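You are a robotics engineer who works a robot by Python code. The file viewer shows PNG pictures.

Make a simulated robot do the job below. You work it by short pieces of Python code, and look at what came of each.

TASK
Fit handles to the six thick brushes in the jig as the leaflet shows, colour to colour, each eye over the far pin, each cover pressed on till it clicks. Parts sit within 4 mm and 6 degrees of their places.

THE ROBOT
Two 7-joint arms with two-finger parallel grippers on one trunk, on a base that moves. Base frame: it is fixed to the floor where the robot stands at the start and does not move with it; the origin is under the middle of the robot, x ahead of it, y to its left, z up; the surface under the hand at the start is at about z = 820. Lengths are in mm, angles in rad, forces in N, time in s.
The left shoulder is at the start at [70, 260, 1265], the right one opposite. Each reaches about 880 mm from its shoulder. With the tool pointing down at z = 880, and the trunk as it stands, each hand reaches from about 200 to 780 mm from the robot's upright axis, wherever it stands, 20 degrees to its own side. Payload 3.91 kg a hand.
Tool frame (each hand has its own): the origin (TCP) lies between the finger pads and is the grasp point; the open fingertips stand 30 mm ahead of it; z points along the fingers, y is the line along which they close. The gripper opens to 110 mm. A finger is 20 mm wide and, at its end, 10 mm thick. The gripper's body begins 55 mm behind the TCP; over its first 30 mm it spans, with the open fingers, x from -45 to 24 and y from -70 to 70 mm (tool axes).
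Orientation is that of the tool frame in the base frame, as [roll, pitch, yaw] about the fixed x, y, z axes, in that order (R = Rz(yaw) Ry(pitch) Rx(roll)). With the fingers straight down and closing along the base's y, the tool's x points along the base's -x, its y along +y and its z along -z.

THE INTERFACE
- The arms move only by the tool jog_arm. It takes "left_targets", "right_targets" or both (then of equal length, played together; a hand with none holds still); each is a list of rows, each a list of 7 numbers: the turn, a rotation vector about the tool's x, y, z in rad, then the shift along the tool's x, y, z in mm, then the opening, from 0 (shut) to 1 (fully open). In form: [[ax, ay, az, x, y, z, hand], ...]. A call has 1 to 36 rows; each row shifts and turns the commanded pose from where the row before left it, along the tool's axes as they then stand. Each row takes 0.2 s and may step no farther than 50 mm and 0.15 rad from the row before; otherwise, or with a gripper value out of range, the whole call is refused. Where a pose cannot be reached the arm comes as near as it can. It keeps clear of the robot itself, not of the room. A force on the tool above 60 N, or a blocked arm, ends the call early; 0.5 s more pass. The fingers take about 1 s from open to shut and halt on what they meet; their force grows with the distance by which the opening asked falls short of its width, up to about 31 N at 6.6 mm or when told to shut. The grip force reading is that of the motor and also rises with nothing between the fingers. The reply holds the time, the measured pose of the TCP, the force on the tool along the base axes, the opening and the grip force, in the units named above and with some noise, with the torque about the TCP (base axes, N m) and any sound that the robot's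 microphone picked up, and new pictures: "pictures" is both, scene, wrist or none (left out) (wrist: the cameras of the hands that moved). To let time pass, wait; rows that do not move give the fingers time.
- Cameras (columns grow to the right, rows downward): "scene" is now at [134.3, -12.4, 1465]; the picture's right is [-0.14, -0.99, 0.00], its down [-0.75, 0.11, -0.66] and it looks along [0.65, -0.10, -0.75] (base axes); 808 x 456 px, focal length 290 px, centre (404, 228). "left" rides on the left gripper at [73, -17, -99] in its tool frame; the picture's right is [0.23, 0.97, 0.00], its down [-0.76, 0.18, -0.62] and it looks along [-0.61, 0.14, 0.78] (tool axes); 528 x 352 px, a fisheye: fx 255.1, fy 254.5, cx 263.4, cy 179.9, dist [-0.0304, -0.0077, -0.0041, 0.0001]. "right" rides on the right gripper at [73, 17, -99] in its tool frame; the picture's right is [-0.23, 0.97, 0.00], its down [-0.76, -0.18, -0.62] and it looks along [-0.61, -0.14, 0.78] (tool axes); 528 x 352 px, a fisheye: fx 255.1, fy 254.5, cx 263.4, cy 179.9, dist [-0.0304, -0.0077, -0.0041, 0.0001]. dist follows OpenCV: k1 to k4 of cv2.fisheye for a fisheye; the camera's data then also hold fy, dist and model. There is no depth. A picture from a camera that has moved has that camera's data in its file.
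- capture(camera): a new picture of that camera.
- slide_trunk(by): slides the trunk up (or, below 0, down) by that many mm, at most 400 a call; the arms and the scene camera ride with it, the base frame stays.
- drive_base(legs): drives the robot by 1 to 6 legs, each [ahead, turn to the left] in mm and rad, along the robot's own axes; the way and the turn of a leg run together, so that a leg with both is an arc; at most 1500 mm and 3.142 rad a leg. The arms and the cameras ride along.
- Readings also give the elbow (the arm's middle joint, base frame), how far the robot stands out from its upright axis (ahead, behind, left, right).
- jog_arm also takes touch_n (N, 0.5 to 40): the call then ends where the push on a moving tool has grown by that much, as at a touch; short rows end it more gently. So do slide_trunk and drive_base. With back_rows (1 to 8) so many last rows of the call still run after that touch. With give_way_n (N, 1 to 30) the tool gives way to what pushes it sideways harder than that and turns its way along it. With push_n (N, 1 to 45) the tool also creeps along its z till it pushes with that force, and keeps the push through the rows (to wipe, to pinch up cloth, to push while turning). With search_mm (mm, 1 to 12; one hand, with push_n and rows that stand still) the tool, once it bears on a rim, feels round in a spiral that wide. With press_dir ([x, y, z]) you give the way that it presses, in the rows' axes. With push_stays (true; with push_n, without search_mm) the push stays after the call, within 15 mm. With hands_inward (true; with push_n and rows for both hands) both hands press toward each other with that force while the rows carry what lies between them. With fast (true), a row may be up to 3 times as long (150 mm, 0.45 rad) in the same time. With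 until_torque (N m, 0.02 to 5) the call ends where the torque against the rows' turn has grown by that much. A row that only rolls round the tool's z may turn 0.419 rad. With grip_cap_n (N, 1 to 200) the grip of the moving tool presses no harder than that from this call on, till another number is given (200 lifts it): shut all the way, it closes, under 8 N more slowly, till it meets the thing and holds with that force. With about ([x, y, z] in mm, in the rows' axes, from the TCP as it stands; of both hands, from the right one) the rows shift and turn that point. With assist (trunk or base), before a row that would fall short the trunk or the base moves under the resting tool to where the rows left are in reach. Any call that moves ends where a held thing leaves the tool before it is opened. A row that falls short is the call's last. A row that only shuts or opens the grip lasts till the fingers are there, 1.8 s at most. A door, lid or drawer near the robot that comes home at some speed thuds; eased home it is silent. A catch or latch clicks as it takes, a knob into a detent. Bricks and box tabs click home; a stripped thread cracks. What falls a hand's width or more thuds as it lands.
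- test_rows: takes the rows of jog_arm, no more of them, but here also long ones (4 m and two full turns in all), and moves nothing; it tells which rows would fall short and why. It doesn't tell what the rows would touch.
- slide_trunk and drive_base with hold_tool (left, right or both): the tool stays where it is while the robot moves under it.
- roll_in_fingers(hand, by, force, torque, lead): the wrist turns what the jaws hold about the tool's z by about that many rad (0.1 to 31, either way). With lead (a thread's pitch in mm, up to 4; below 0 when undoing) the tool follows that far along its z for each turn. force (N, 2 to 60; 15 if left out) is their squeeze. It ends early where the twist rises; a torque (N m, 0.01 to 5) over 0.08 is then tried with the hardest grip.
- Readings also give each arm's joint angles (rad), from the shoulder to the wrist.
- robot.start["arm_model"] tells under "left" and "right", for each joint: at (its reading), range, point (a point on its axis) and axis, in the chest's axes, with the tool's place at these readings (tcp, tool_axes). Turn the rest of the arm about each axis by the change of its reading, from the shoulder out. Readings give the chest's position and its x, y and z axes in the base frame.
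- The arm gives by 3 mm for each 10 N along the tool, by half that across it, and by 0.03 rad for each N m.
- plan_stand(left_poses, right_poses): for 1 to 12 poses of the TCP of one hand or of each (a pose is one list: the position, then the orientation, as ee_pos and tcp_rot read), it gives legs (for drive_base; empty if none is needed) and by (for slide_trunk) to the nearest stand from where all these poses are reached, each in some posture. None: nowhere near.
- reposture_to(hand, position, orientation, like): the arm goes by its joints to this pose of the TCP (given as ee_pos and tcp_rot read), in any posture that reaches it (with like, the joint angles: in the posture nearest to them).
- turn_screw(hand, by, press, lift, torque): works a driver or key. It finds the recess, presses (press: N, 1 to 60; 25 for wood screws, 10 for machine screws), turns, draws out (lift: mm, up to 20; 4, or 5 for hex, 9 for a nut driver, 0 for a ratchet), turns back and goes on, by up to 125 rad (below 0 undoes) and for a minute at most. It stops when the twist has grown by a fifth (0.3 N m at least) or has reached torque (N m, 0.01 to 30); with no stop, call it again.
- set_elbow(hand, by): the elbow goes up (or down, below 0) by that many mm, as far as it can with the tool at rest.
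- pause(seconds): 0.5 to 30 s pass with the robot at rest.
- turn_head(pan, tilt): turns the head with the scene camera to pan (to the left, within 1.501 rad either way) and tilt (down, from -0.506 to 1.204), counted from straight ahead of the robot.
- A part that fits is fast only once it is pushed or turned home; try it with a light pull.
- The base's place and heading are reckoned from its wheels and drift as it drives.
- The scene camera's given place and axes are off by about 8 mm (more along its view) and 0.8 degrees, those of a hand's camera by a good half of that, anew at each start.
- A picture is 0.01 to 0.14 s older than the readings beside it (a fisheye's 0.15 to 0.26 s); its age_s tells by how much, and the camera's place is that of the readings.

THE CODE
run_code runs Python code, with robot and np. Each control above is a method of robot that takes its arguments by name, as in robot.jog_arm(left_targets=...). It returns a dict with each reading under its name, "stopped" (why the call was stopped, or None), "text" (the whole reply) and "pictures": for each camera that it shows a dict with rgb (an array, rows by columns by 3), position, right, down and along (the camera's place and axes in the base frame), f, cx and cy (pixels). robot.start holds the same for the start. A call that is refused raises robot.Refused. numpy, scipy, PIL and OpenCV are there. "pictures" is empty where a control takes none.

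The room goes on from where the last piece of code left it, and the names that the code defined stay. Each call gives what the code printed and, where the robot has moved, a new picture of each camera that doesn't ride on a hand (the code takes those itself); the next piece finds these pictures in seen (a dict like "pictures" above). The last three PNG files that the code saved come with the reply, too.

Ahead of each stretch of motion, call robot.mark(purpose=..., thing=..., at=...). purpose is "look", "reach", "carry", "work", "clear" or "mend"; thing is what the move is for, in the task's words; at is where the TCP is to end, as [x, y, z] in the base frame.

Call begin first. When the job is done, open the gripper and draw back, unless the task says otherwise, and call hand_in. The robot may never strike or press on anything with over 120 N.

Request:
begin()

```text
The code runs in /workdir/runs/start0.
time: 0.0
left_ee_pos: [365.4, 129.2, 1084.9]
left_tcp_rot: [-3.141, 0.0, 3.141]
left_contact_force: [0.6, -0.6, 0.3]
left_wrist_torque: [-0.03, -0.03, 0.0]
left_grip_width: 109.9
left_grip_force: 0.0
left_joint angles: [1.911, 0.346, -1.627, 2.384, -1.377, 0.262, -2.658]
left_elbow: [415.5, 361.2, 1382.6]
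right_ee_pos: [563.3, -285.5, 1069.4]
right_tcp_rot: [3.142, 0.0, 3.141]
right_contact_force: [0.3, -0.1, -0.7]
right_wrist_torque: [-0.01, 0.0, 0.0]
right_grip_width: 110.2
right_grip_force: 0.1
right_joint angles: [1.864, 0.59, -1.845, 1.583, -1.459, 0.241, 2.543]
right_elbow: [388.5, -446.1, 1349.3]
trunk travel left (down, up): [-775.0, 165.0]
robot x, y, heading: [-2.3, 1.5, 0.005]
stands out: [618.0, 284.0, 428.0, 524.0]
chest position: [0.6, -0.3, 1264.8]
chest axes: [[1.0, 0.0, -0.0002], [0.0, 1.0, 0.0001], [0.0002, -0.0001, 1.0]]
head pan, tilt: [-0.145, 0.853]
at 0 s; pictures: scene
```

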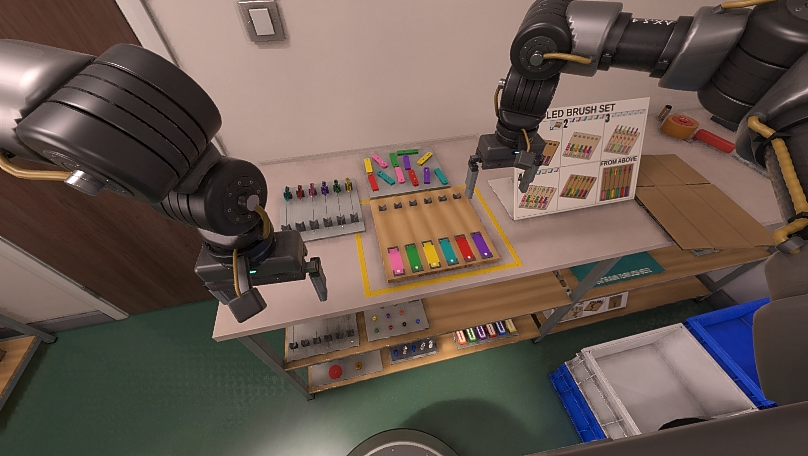

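```python
from PIL import Image
import cv2, os, json
print(os.getcwd())
print(robot.start.keys())
print({k:v for k,v in robot.start['pictures']['scene'].items() if k!='rgb'})
print(robot.start['arm_model'])
def save(a,name,box=None,s=1):
    im=Image.fromarray(a)
    if box: im=im.crop(box)
    if s!=1: im=im.resize((int(im.width*s),int(im.height*s)),Image.LANCZOS)
    im.save(name)
r=robot.capture(camera='scene'); S0=r['pictures']['scene']
rl=robot.capture(camera='left'); L0=rl['pictures']['left']
rr=robot.capture(camera='right'); R0=rr['pictures']['right']
print(rl['text'])
print({k:v for k,v in L0.items() if k!='rgb'})
save(S0['rgb'],'s.png',(260,80,680,320),3.5)
save(L0['rgb'],'l.png',None,2)
save(R0['rgb'],'r.png',None,2)
```

```text
/workdir/runs/start0
dict_keys(['stopped', 'text', 'time', 'left_ee_pos', 'left_tcp_rot', 'left_contact_force', 'left_wrist_torque', 'left_grip_width', 'left_grip_force', 'left_joint angles', 'left_elbow', 'right_ee_pos', 'right_tcp_rot', 'right_contact_force', 'right_wrist_torque', 'right_grip_width', 'right_grip_force', 'right_joint angles', 'right_elbow', 'trunk travel left (down, up)', 'robot x, y, heading', 'stands out', 'chest position', 'chest axes', 'head pan, tilt', 'pictures', 'arm_model'])
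{'position': array([ 134.3,  -12.4, 1465. ]), 'right': array([-0.1449, -0.9894,  0.    ]), 'down': array([-0.746 ,  0.1093, -0.6569]), 'along': array([ 0.65  , -0.0952, -0.7539]), 'f': 290.0, 'cx': 404.0, 'cy': 228.0, 'age_s': 0.047}
{'left': {'at': [1.91061, 0.34627, -1.62717, 2.38412, -1.37689, 0.2618, -2.65726], 'range': [[-1.15192, 2.96706], [-0.40143, 2.56563], [-2.56563, 2.56563], [0.03491, 2.51327], [-1.46608, 1.46608], [-2.00713, 2.00713], [-3.00197, 3.00197]], 'point': [[69.8, 187.9, 0.1], [69.8, 260.2, 0.1], [170.4, 298.8, 35.7], [415.8, 359.6, 120.6], [346.8, 138.7, 85.3], [364.6, 129.3, 10.5], [364.6, 129.4, -44.5]], 'axis': [[0.0, -1.0, 0.0001], [-0.3335, 0.0001, 0.9428], [-0.8868, -0.3395, -0.3136], [0.3149, 0.0529, -0.9476], [-0.8551, 0.449, -0.2591], [0.4648, 0.8854, 0.0005], [-0.0005, -0.0003, 1.0]], 'slides': [False, False, False, False, False, False, False], 'tcp': [364.7, 129.4, -179.5], 'tool_axes': [[-1.0, -0.0009, -0.0005], [-0.0009, 1.0, 0.0003], [0.0005, 0.0003, -1.0]]}, 'right': {'at': [1.86384, 0.5901, -1.84569, 1.58354, -1.45997, 0.24103, 2.54382], 'range': [[-1.15192, 2.96706], [-0.40143, 2.56563], [-2.56563, 2.56563], [0.03491, 2.51327], [-1.46608, 1.46608], [-2.00713, 2.00713], [-3.00197, 3.00197]], 'point': [[69.8, -187.7, 0.1], [69.8, -260.1, 0.1], [160.1, -323.2, 27.4], [389.1, -445.8, 87.7], [548.8, -275.6, 70.0], [564.1, -286.0, -5.2], [564.1, -286.1, -60.2]], 'axis': [[0.0, -1.0, 0.0001], [0.289, -0.0001, -0.9573], [0.7954, -0.5565, 0.2401], [-0.1336, 0.2255, 0.965], [0.8028, -0.5463, 0.2388], [0.5627, 0.8266, -0.0007], [-0.0003, -0.0006, -1.0]], 'slides': [False, False, False, False, False, False, False], 'tcp': [564.0, -286.2, -195.2], 'tool_axes': [[-1.0, -0.0002, 0.0003], [-0.0002, 1.0, -0.0006], [-0.0003, -0.0006, -1.0]]}}
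taken
{'position': array([ 292.2,  112.2, 1184.2]), 'right': array([-0.2282,  0.9736,  0.001 ]), 'down': array([0.7607, 0.1776, 0.6243]), 'along': array([ 0.6077,  0.1432, -0.7812]), 'f': 255.1, 'cx': 263.4, 'cy': 179.9, 'fy': 254.5, 'dist': array([-0.0304, -0.0077, -0.0041,  0.0001]), 'model': 'fisheye', 'age_s': 0.195}
at 0 s; pictures: s.png, l.png, r.png
```

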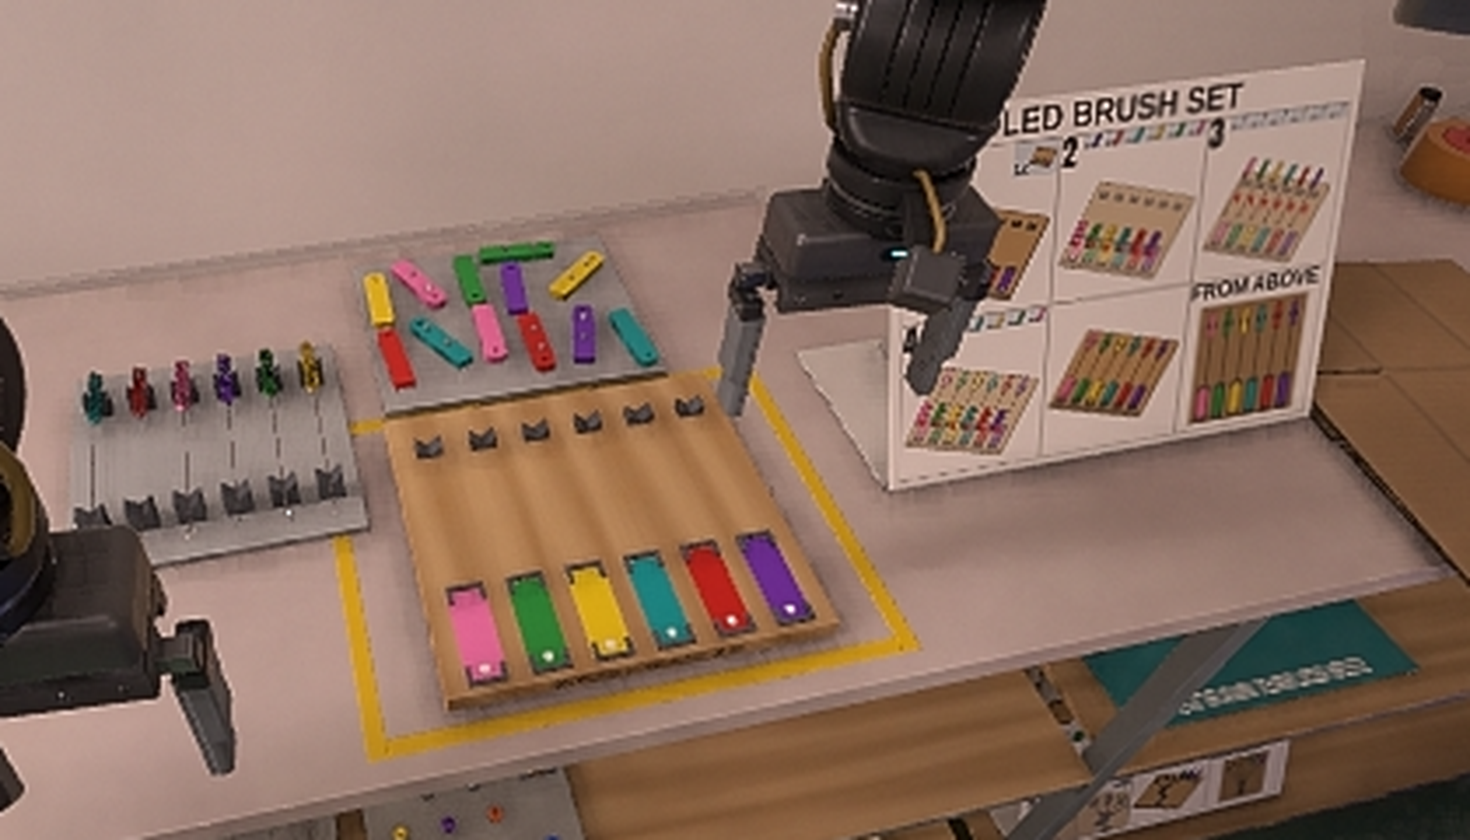

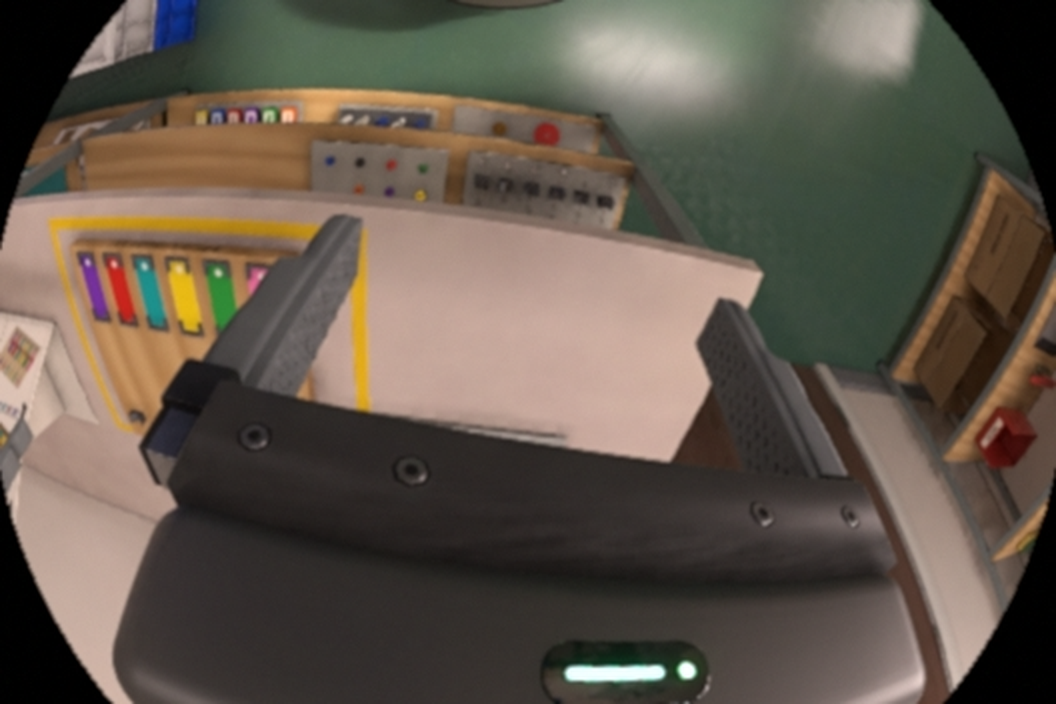

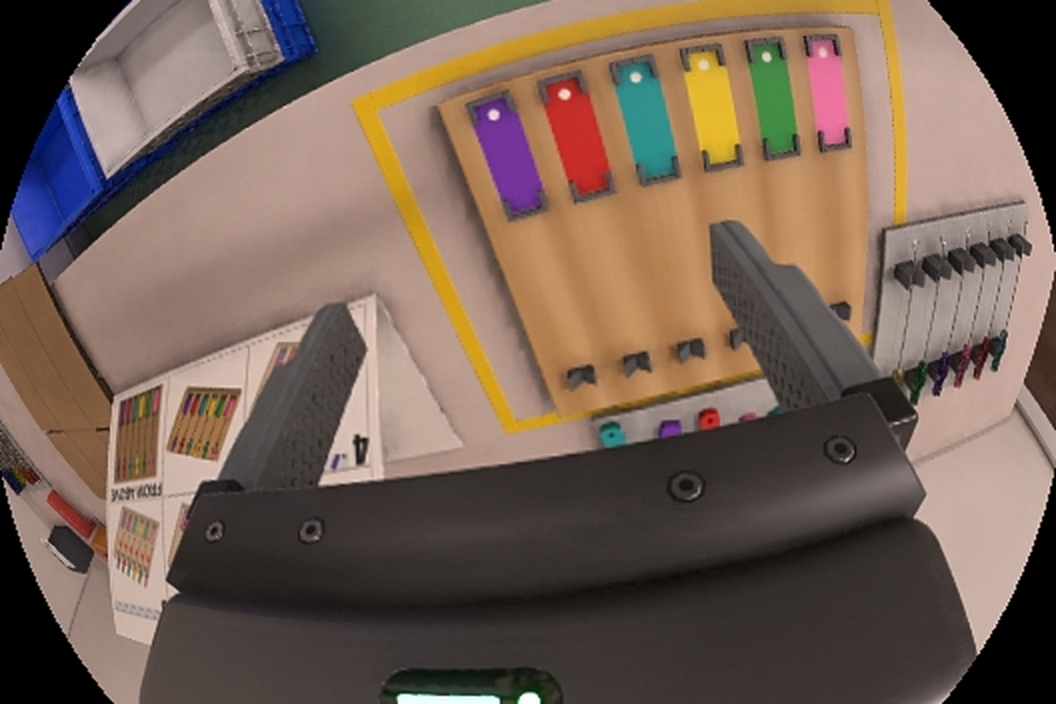

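```python
def avg(cam,n=8):
    ps=[robot.capture(camera=cam)['pictures'][cam] for i in range(n)]
    p=dict(ps[-1]); p['rgb']=np.clip(np.mean([q['rgb'].astype(float) for q in ps],0)+.5,0,255).astype(np.uint8)
    for k in ('position','right','down','along'):
        p[k]=np.mean([q[k] for q in ps],0)
    return p
S0=avg('scene',10); R0=avg('right',8); L0=avg('left',6)
save(S0['rgb'],'a.png',(505,90,660,230),8)
save(S0['rgb'],'b.png',(350,135,470,210),11)
save(S0['rgb'],'c.png',(270,165,380,250),11)
```

```text
at 0 s; pictures: a.png, b.png, c.png
```

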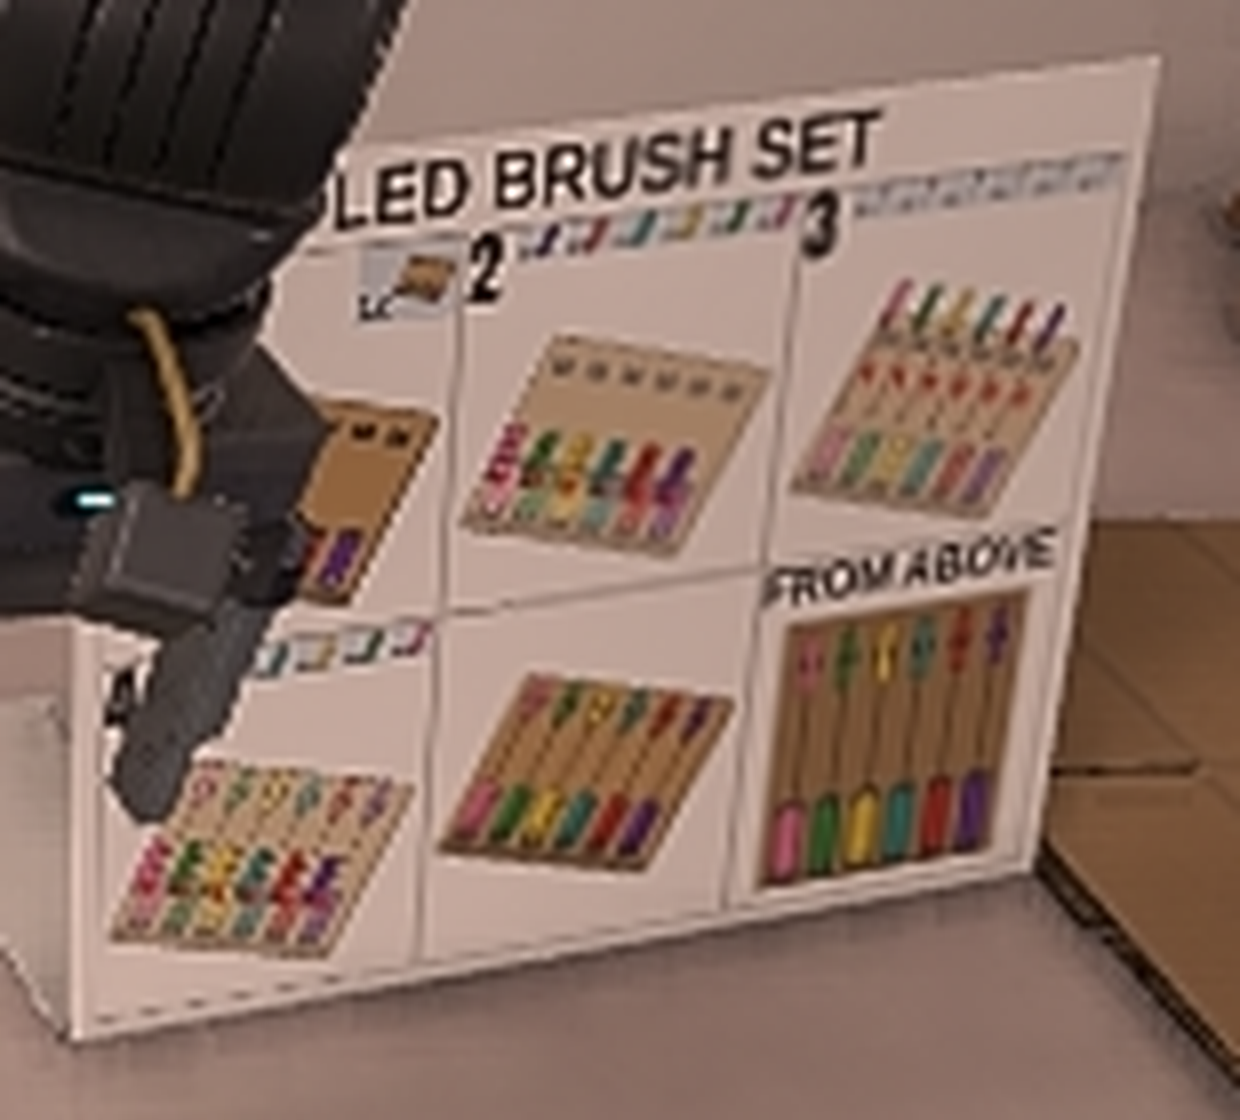

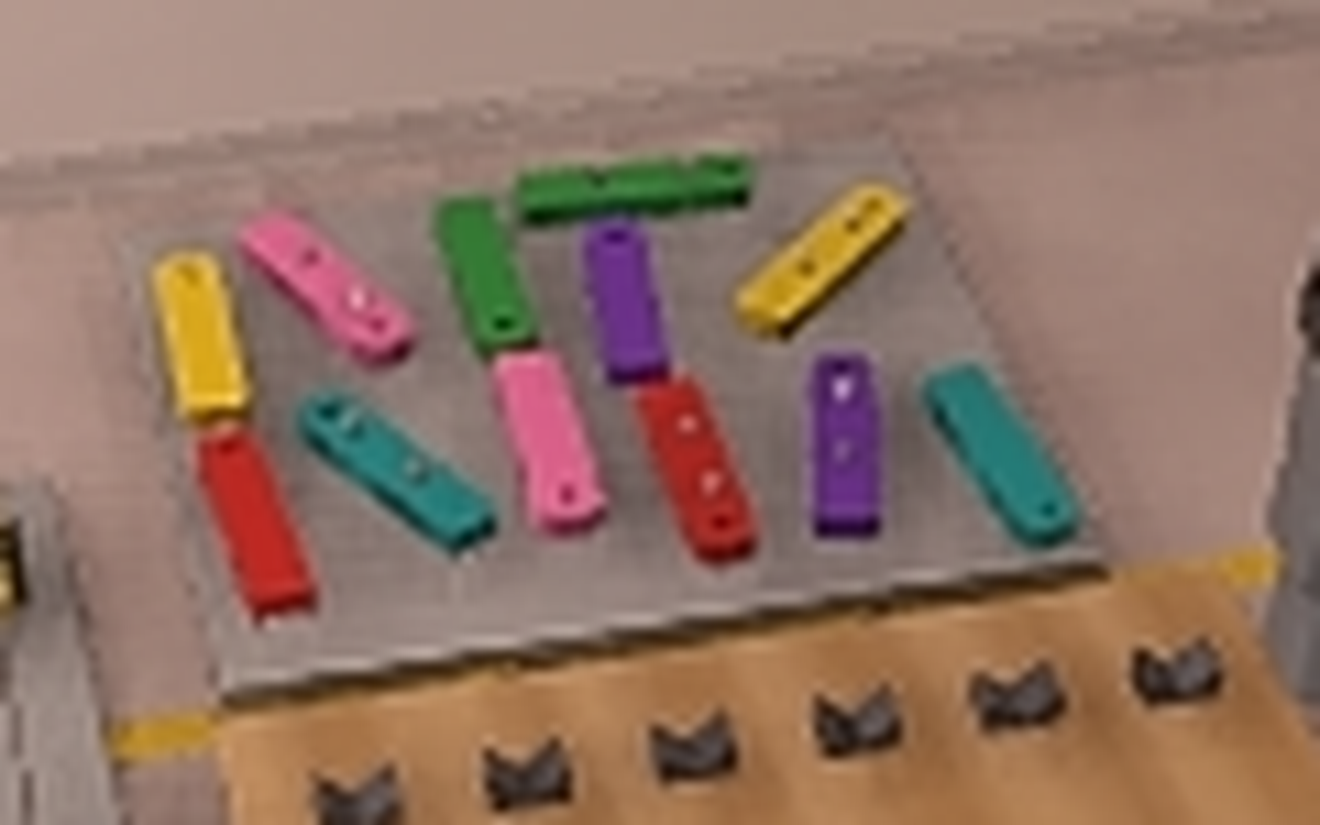

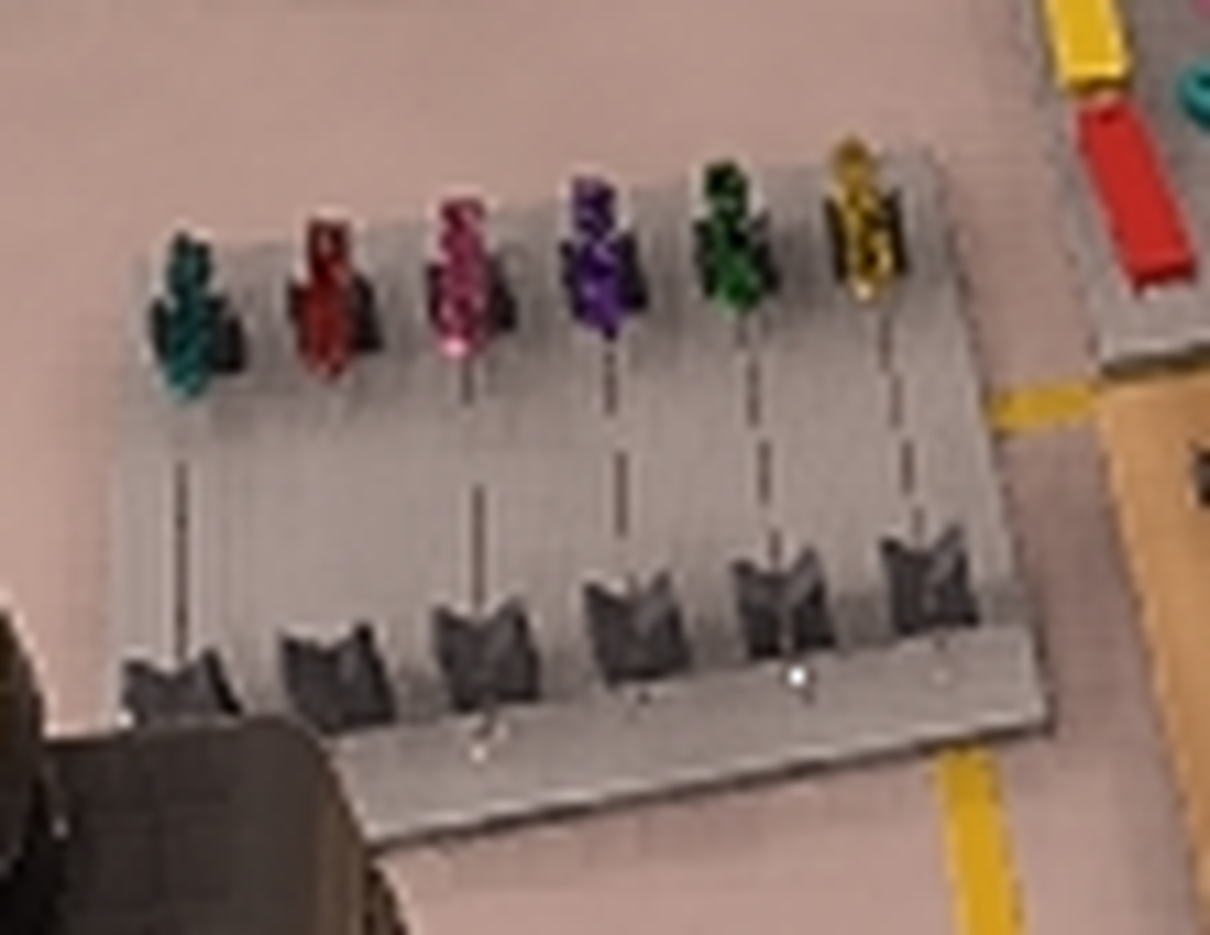

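```python
from scipy.spatial.transform import Rotation as Rot
from PIL import ImageDraw
def proj(p,P):
    P=np.asarray(P,float); d=P-p['position']
    x=d@p['right']; y=d@p['down']; z=d@p['along']
    if p.get('model')=='fisheye':
        r=np.hypot(x,y); th=np.arctan2(r,z); k=p['dist']
        td=th*(1+k[0]*th**2+k[1]*th**4+k[2]*th**6+k[3]*th**8)
        s=td/np.maximum(r,1e-9)
        return np.stack([p['f']*x*s+p['cx'],p['fy']*y*s+p['cy']],-1)
    return np.stack([p['f']*x/z+p['cx'],p['f']*y/z+p['cy']],-1)
def ray(p,uv):
    uv=np.asarray(uv,float)
    if p.get('model')=='fisheye':
        a=(uv[...,0]-p['cx'])/p['f']; b=(uv[...,1]-p['cy'])/p['fy']; td=np.hypot(a,b); th=td.copy(); k=p['dist']
        for i in range(20): th=td/(1+k[0]*th**2+k[1]*th**4+k[2]*th**6+k[3]*th**8)
        s=np.sin(th)/np.maximum(td,1e-9); x=a*s;y=b*s;z=np.cos(th)
    else:
        x=(uv[...,0]-p['cx'])/p['f']; y=(uv[...,1]-p['cy'])/p['f']; z=np.ones_like(x)
    d=x[...,None]*p['right']+y[...,None]*p['down']+z[...,None]*p['along']
    return d/np.linalg.norm(d,axis=-1,keepdims=True)
def back(p,uv,z):
    d=ray(p,uv); t=(z-p['position'][2])/d[...,2]
    return p['position']+d*np.asarray(t)[...,None]
def ortho(p,x0,x1,y0,y1,z,s=3,grid=20,name=None):
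    # up = +x, left = +y
    xs=x1-(np.arange(int((x1-x0)*s))+.5)/s; ys=y1-(np.arange(int((y1-y0)*s))+.5)/s
    X,Y=np.meshgrid(xs,ys,indexing='ij')
    uv=proj(p,np.stack([X,Y,np.full_like(X,z)],-1)).astype(np.float32)
    im=cv2.remap(p['rgb'],uv[...,0],uv[...,1],cv2.INTER_CUBIC)
    if name:
        I=Image.fromarray(im); D=ImageDraw.Draw(I,'RGBA')
        if grid:
            for x in np.arange(np.ceil(x0/grid)*grid,x1,grid):
                D.line([(0,(x1-x)*s),(I.width,(x1-x)*s)],fill=(255,255,255,50)); D.text((2,(x1-x)*s),'%d'%x,fill=(0,0,255,255))
            for y in np.arange(np.ceil(y0/grid)*grid,y1,grid):
                D.line([((y1-y)*s,0),((y1-y)*s,I.height)],fill=(255,255,255,50)); D.text(((y1-y)*s+2,2),'%d'%y,fill=(0,0,255,255))
        I.save(name)
    return im
ortho(S0,380,880,-400,200,830,2,20,'a.png');
ortho(R0,380,880,-400,200,830,2,20,'b.png');
ortho(L0,380,880,-400,200,830,2,20,'c.png');
```

```text
at 0 s; pictures: a.png, b.png, c.png
```

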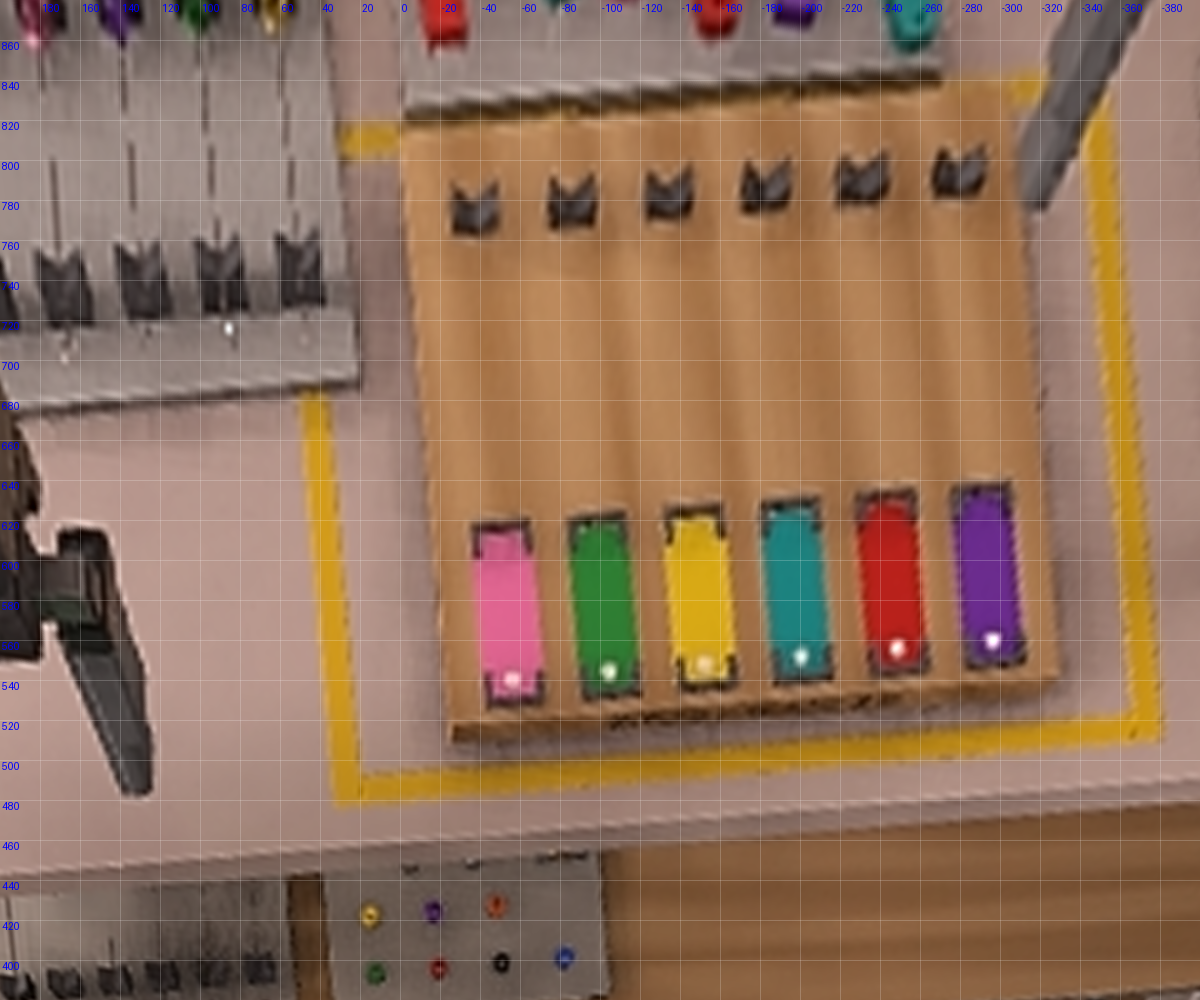

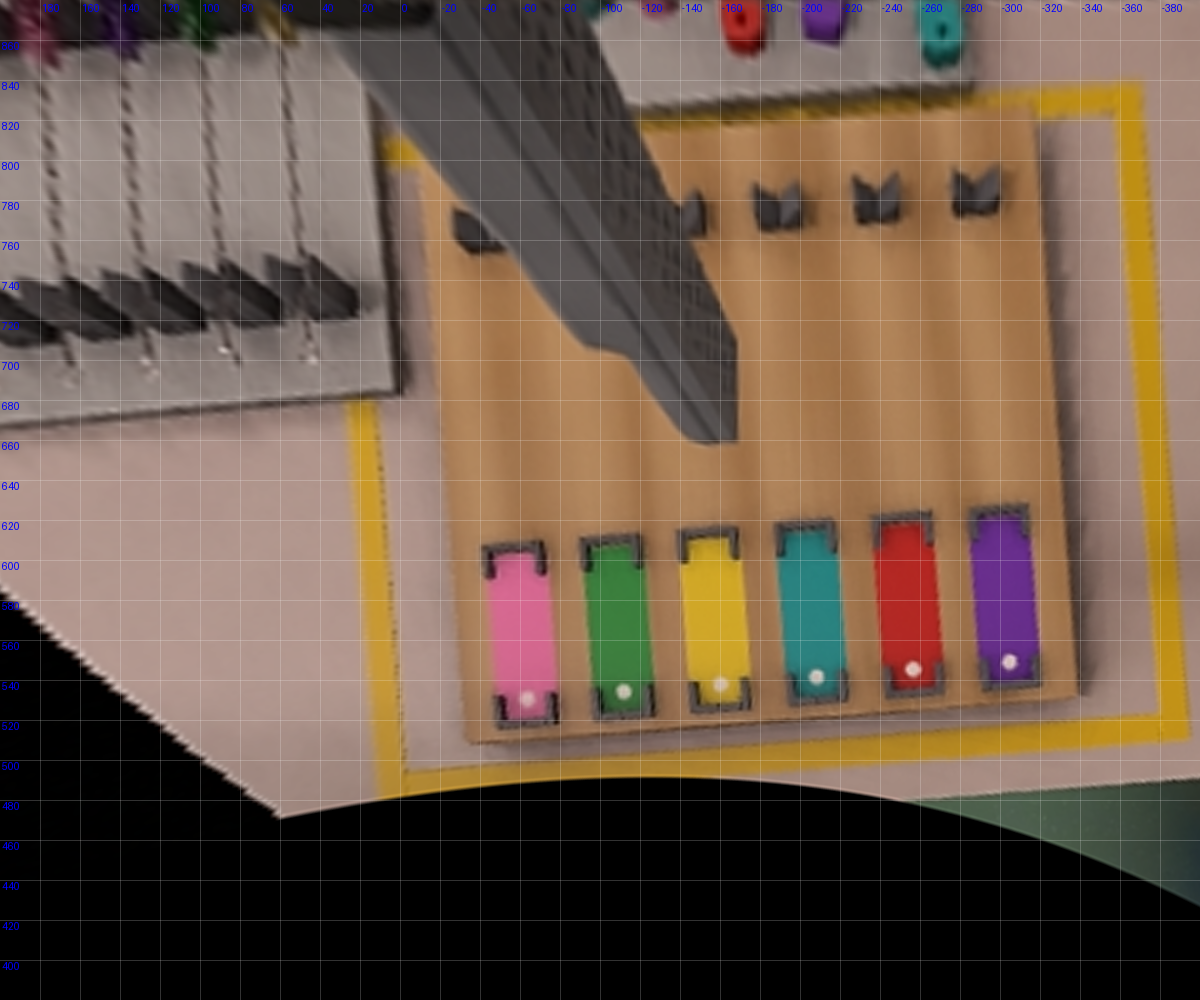

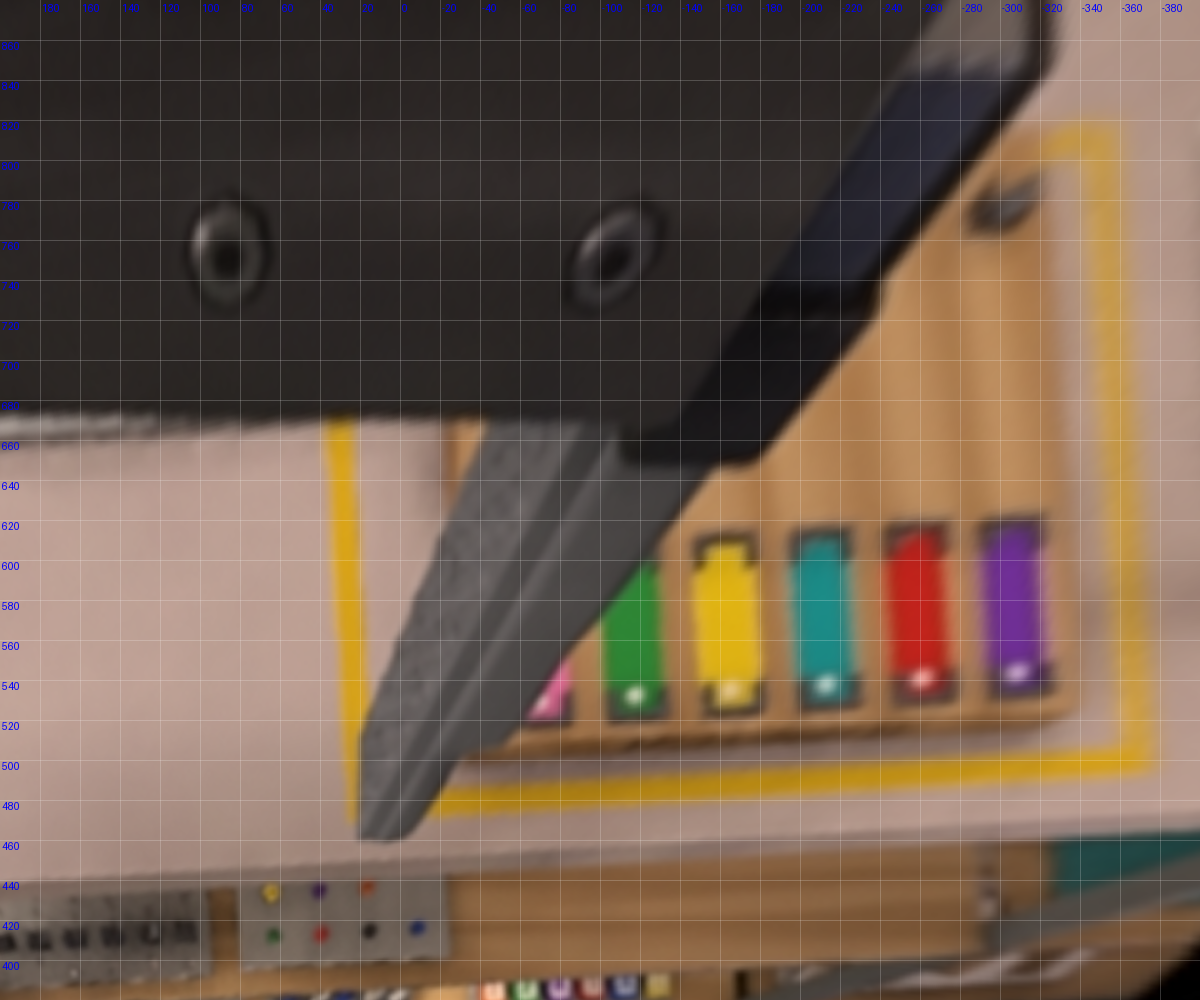

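```python
ortho(S0,640,1140,-400,320,830,2,20,'a.png');
ortho(S0,300,1300,-1100,500,820,0.9,100,'b.png');
print(robot.start['text'])
for P in ([980,-150,860],[900,-150,860],[560,-60,860],[560,-300,860],[780,200,870]):
    try:
        r=robot.plan_stand(right_poses=[P+[np.pi,0,np.pi]]); print(P,r['text'])
    except Exception as e: print(P,e)
```

```text
time: 0.0
left_ee_pos: [365.4, 129.2, 1084.9]
left_tcp_rot: [-3.141, 0.0, 3.141]
left_contact_force: [0.6, -0.6, 0.3]
left_wrist_torque: [-0.03, -0.03, 0.0]
left_grip_width: 109.9
left_grip_force: 0.0
left_joint angles: [1.911, 0.346, -1.627, 2.384, -1.377, 0.262, -2.658]
left_elbow: [415.5, 361.2, 1382.6]
right_ee_pos: [563.3, -285.5, 1069.4]
right_tcp_rot: [3.142, 0.0, 3.141]
right_contact_force: [0.3, -0.1, -0.7]
right_wrist_torque: [-0.01, 0.0, 0.0]
right_grip_width: 110.2
right_grip_force: 0.1
right_joint angles: [1.864, 0.59, -1.845, 1.583, -1.459, 0.241, 2.543]
right_elbow: [388.5, -446.1, 1349.3]
trunk travel left (down, up): [-775.0, 165.0]
robot x, y, heading: [-2.3, 1.5, 0.005]
stands out: [618.0, 284.0, 428.0, 524.0]
chest position: [0.6, -0.3, 1264.8]
chest axes: [[1.0, 0.0, -0.0002], [0.0, 1.0, 0.0001], [0.0002, -0.0001, 1.0]]
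head pan, tilt: [-0.145, 0.853]
[980, -150, 860] legs: [[0.0, -0.464], [167.7, 0.0], [0.0, 1.511]]
by: -200.0
[900, -150, 860] legs: [[150.0, 0.0], [0.0, 0.524]]
by: -200.0
[560, -60, 860] legs: []
by: -100.0
[560, -300, 860] legs: []
by: 0.0
[780, 200, 870] legs: [[0.0, 0.785], [212.1, 0.0], [0.0, -0.262]]
by: 0.0
at 0 s; pictures: scene, a.png, b.png
```

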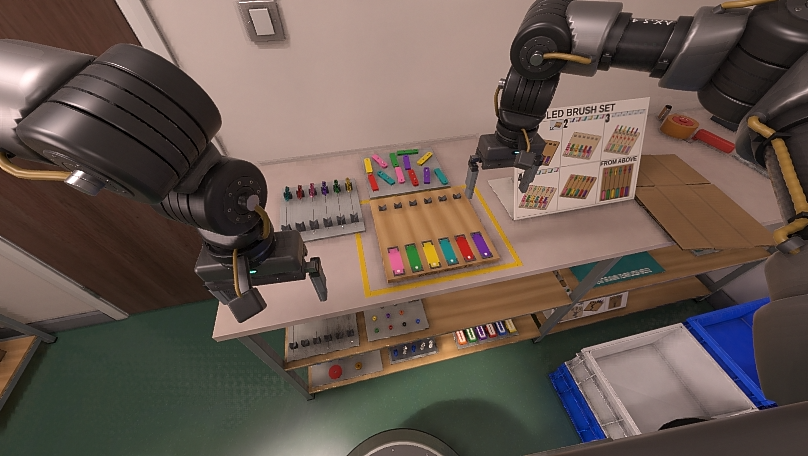

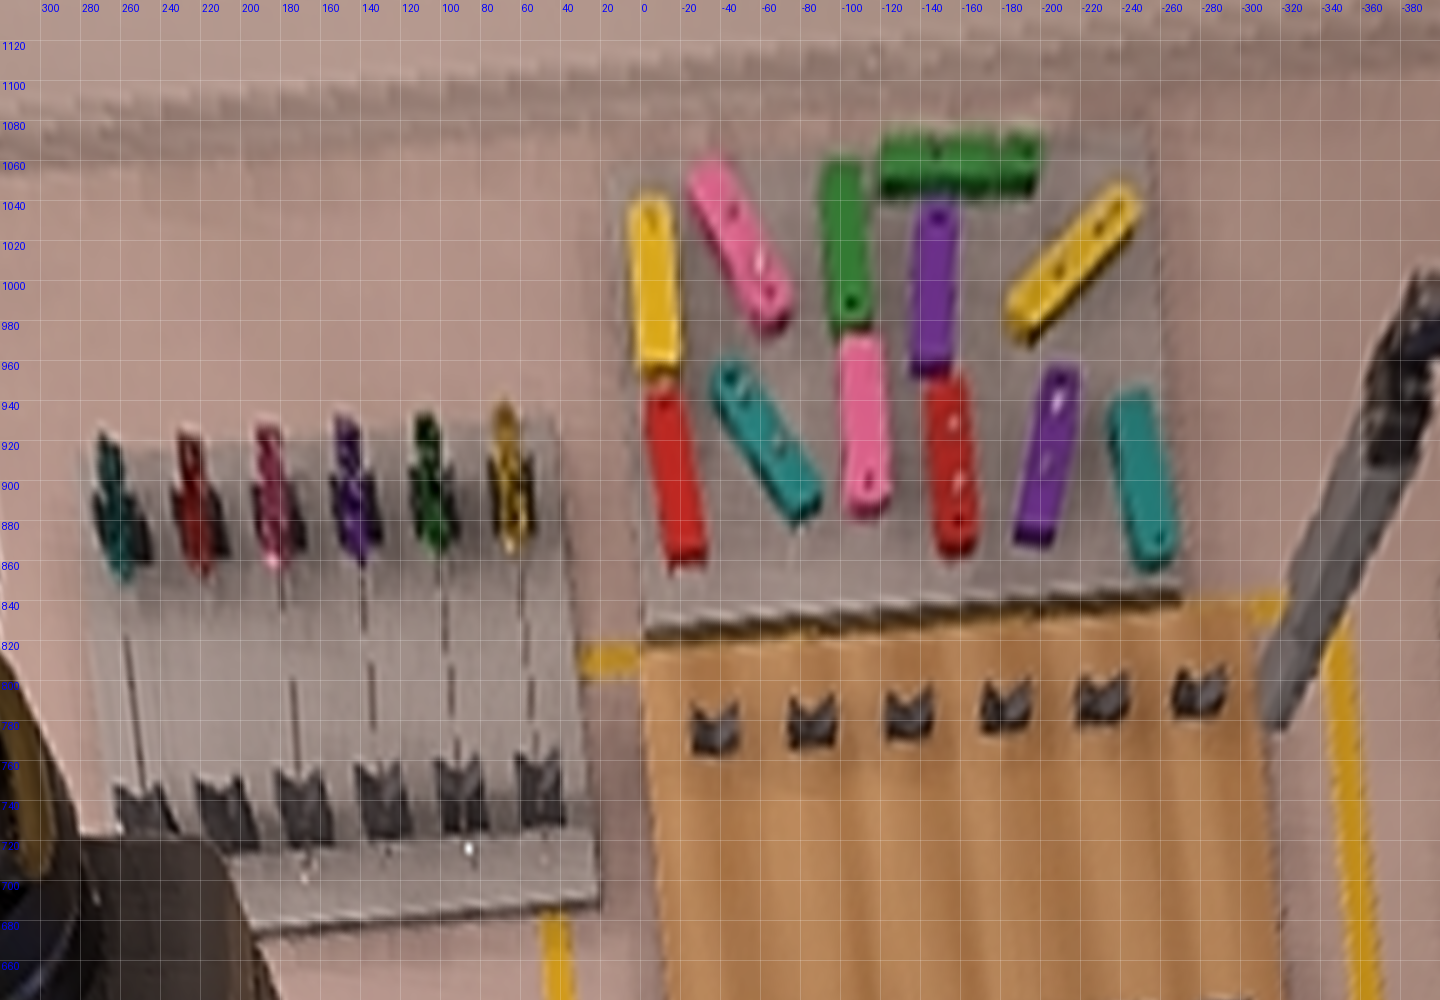

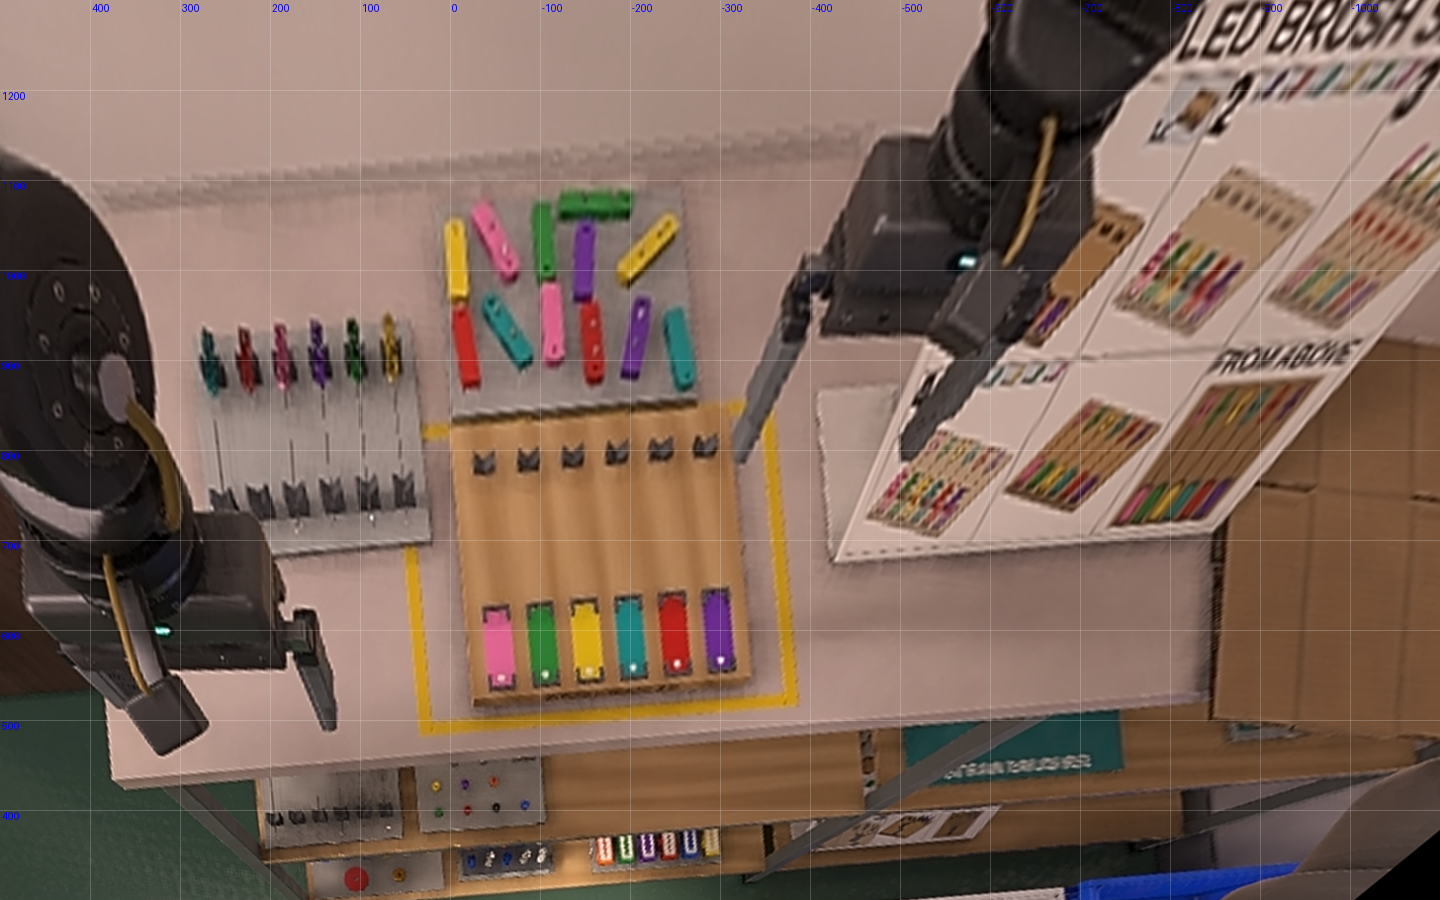

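```python
save(S0['rgb'],'a.png',(190,260,670,456),3)
save(L0['rgb'],'b.png',(0,0,528,150),2.8)
def tri(obs):
    A=np.zeros((3,3));b=np.zeros(3)
    for p,uv in obs:
        d=ray(p,np.array(uv,float)); M=np.eye(3)-np.outer(d,d); A+=M;b+=M@p['position']
    X=np.linalg.solve(A,b)
    return X,[np.round(proj(p,X)-uv,1) for p,uv in obs]
for z in (0,100,200,300,400):
    print(z,back(S0,np.array([[347,455],[375,435],[408,429],[440,436],[464,455]]),z).round()[:,:2].tolist(), back(L0,np.array([250.,3.]),z).round())
```

```text
0 [[244.0, 201.0], [292.0, 86.0], [293.0, -52.0], [250.0, -179.0], [176.0, -260.0]] [266.  47.   0.]
100 [[236.0, 187.0], [282.0, 79.0], [282.0, -50.0], [242.0, -168.0], [173.0, -243.0]] [268.  53. 100.]
200 [[229.0, 172.0], [271.0, 72.0], [271.0, -47.0], [234.0, -157.0], [170.0, -226.0]] [270.  58. 200.]
300 [[221.0, 157.0], [260.0, 65.0], [260.0, -44.0], [226.0, -145.0], [167.0, -209.0]] [273.  64. 300.]
400 [[214.0, 143.0], [249.0, 59.0], [250.0, -42.0], [219.0, -134.0], [165.0, -192.0]] [275.  69. 400.]
at 0 s; pictures: a.png, b.png
```

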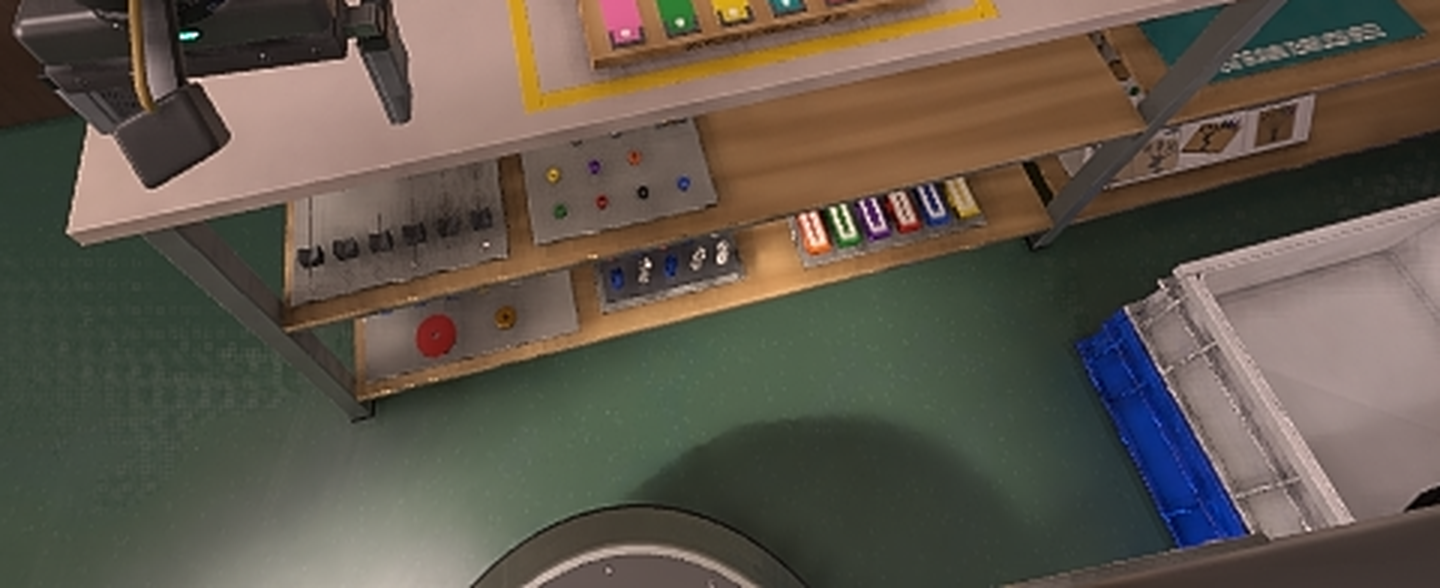

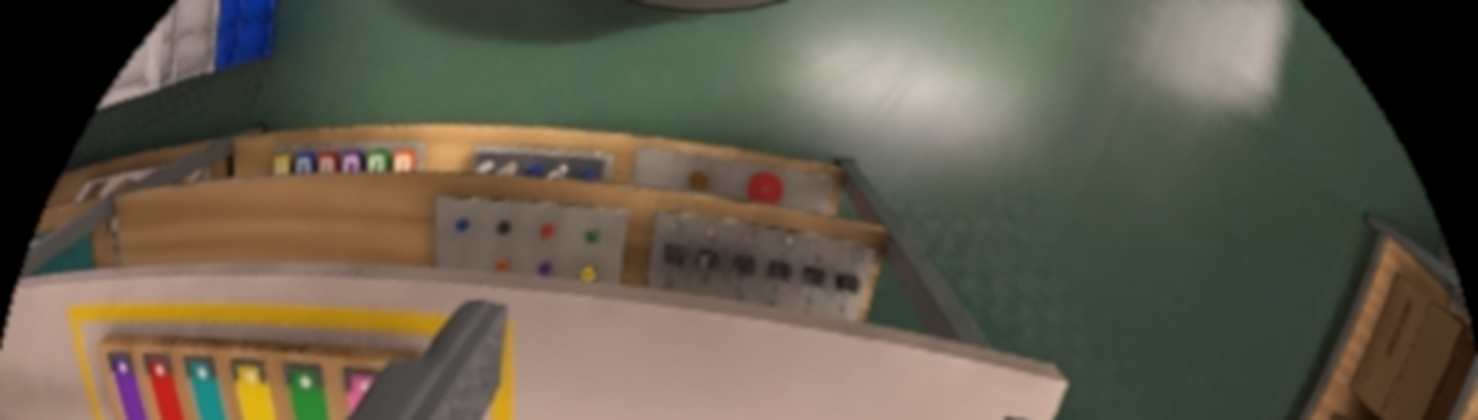

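```python
sA=lambda u,v:np.array([190+u/3-.33,260+v/3-.33]); lB=lambda u,v:np.array([u/2.8-.3,v/2.8-.3])
print('foot L',back(S0,sA(355,422),0),back(S0,sA(374,415),0),'foot R',back(S0,sA(1035,250),0),back(S0,sA(1052,246),0))
print('foot L (leftcam)',back(L0,lB(840,158),0),back(L0,lB(262,128),0))
print('table corner',tri([(S0,sA(68,232)),(L0,lB(1068,382))]))
print('shelf1 corner',tri([(S0,sA(283,329)),(L0,lB(886,232))]))
print('shelf1 R',tri([(S0,sA(1142,125)),(L0,lB(118,195))]))
print('shelf2 corner',tri([(S0,sA(357,398)),(L0,lB(840,170))]))
print('red disc',tri([(S0,sA(437,335)),(L0,lB(765,188))]))
print('crates',back(S0,sA(1075,347),0),back(S0,sA(1075,347),100),back(S0,sA(1180,547),100),back(S0,sA(1075,347),200))
AM=robot.start['arm_model']
def fk(hand,q):
    m=AM[hand]; T=np.eye(4); pts=[];axs=[]
    for i in range(7):
        a=np.array(m['axis'][i]);a=a/np.linalg.norm(a);p=np.array(m['point'][i])
        pts.append(T[:3,:3]@p+T[:3,3]);axs.append(T[:3,:3]@a)
        R=Rot.from_rotvec(a*(q[i]-m['at'][i])).as_matrix(); M=np.eye(4);M[:3,:3]=R;M[:3,3]=p-R@p; T=T@M
    return T[:3,:3]@np.array(m['tcp'])+T[:3,3], T[:3,:3]@np.array(m['tool_axes']).T, np.array(pts),np.array(axs)
from scipy.optimize import least_squares
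def ik(hand,P,R,q0=None):
    m=AM[hand]; q0=np.array(m['at'] if q0 is None else q0); lo,hi=np.array(m['range']).T
    def f(q):
        p,r,_,_=fk(hand,q); return np.r_[p-P,200*Rot.from_matrix(r@R.T).as_rotvec(),0.3*(q-q0)]
    s=least_squares(f,np.clip(q0,lo+.021,hi-.021),bounds=(lo+.02,hi-.02),max_nfev=60)
    return s.x,np.linalg.norm(s.fun[:6])
def Rdown(yaw,tilt=0):
    # yaw: direction of the tool's -x in the base; tilt>0: fingers lean along that direction
    return Rot.from_euler('z',yaw).as_matrix()@Rot.from_euler('y',-tilt).as_matrix()@np.diag([-1.,1,-1])
print(fk('right',AM['right']['at'])[:2])
for dz in (-100,-200):
  for x in (700,730,760,790,820):
    print(dz,x,[round(ik('right',np.array([x,-200,860-1265-dz]),Rdown(y))[1],1) for y in (0,1.57,-1.57,3.14)])
```

```text
foot L [460.3181082  368.18818774   0.        ] [465.48106279 341.03079794   0.        ] foot R [ 551.4917074  -731.12874959    0.        ] [ 553.60448523 -762.00721353    0.        ]
foot L (leftcam) [464.29794887 325.21220133   0.        ] [ 533.87725315 -748.09983067    0.        ]
table corner (array([474.5606793 , 426.76865507, 723.80587724]), [array([1.6, 1.4]), array([1.1, 2.1])])
shelf1 corner (array([440.54107865, 299.76809724, 531.24057015]), [array([ 2.7, -2.2]), array([ 3.1, -1. ])])
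shelf1 R (array([ 523.08436656, -680.0405211 ,  488.75590074]), [array([0.2, 3.4]), array([-1.1,  3. ])])
shelf2 corner (array([433.75971262, 289.59609994, 268.47025004]), [array([ 2.4, -2.6]), array([ 2.7, -1.2])])
red disc (array([482.9057761 , 195.89885864, 285.62885567]), [array([ 0.8, -1.1]), array([ 1. , -0.7])])
crates [ 402.39291993 -727.58831995    0.        ] [ 384.09306191 -678.77000459  100.        ] [ 145.38055799 -701.43008096  100.        ] [ 365.7932039  -629.95168924  200.        ]
(array([ 564. , -286.2, -195.2]), array([[-1.e+00, -2.e-04, -3.e-04],
       [-2.e-04,  1.e+00, -6.e-04],
       [ 3.e-04, -6.e-04, -1.e+00]]))
-100 700 [np.float64(0.0), np.float64(0.0), np.float64(0.0), np.float64(0.0)]
-100 730 [np.float64(13.3), np.float64(13.2), np.float64(0.0), np.float64(13.2)]
-100 760 [np.float64(31.4), np.float64(31.4), np.float64(8.6), np.float64(31.3)]
-100 790 [np.float64(50.0), np.float64(49.9), np.float64(30.2), np.float64(49.9)]
-100 820 [np.float64(69.1), np.float64(69.0), np.float64(52.1), np.float64(69.0)]
-200 700 [np.float64(0.0), np.float64(0.0), np.float64(0.0), np.float64(0.0)]
-200 730 [np.float64(13.9), np.float64(13.8), np.float64(0.0), np.float64(13.8)]
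-200 760 [np.float64(31.3), np.float64(31.3), np.float64(1.8), np.float64(31.3)]
-200 790 [np.float64(49.1), np.float64(49.1), np.float64(23.5), np.float64(49.1)]
-200 820 [np.float64(67.4), np.float64(67.3), np.float64(45.2), np.float64(67.3)]
at 0 s; pictures: none, as the robot has not moved
```

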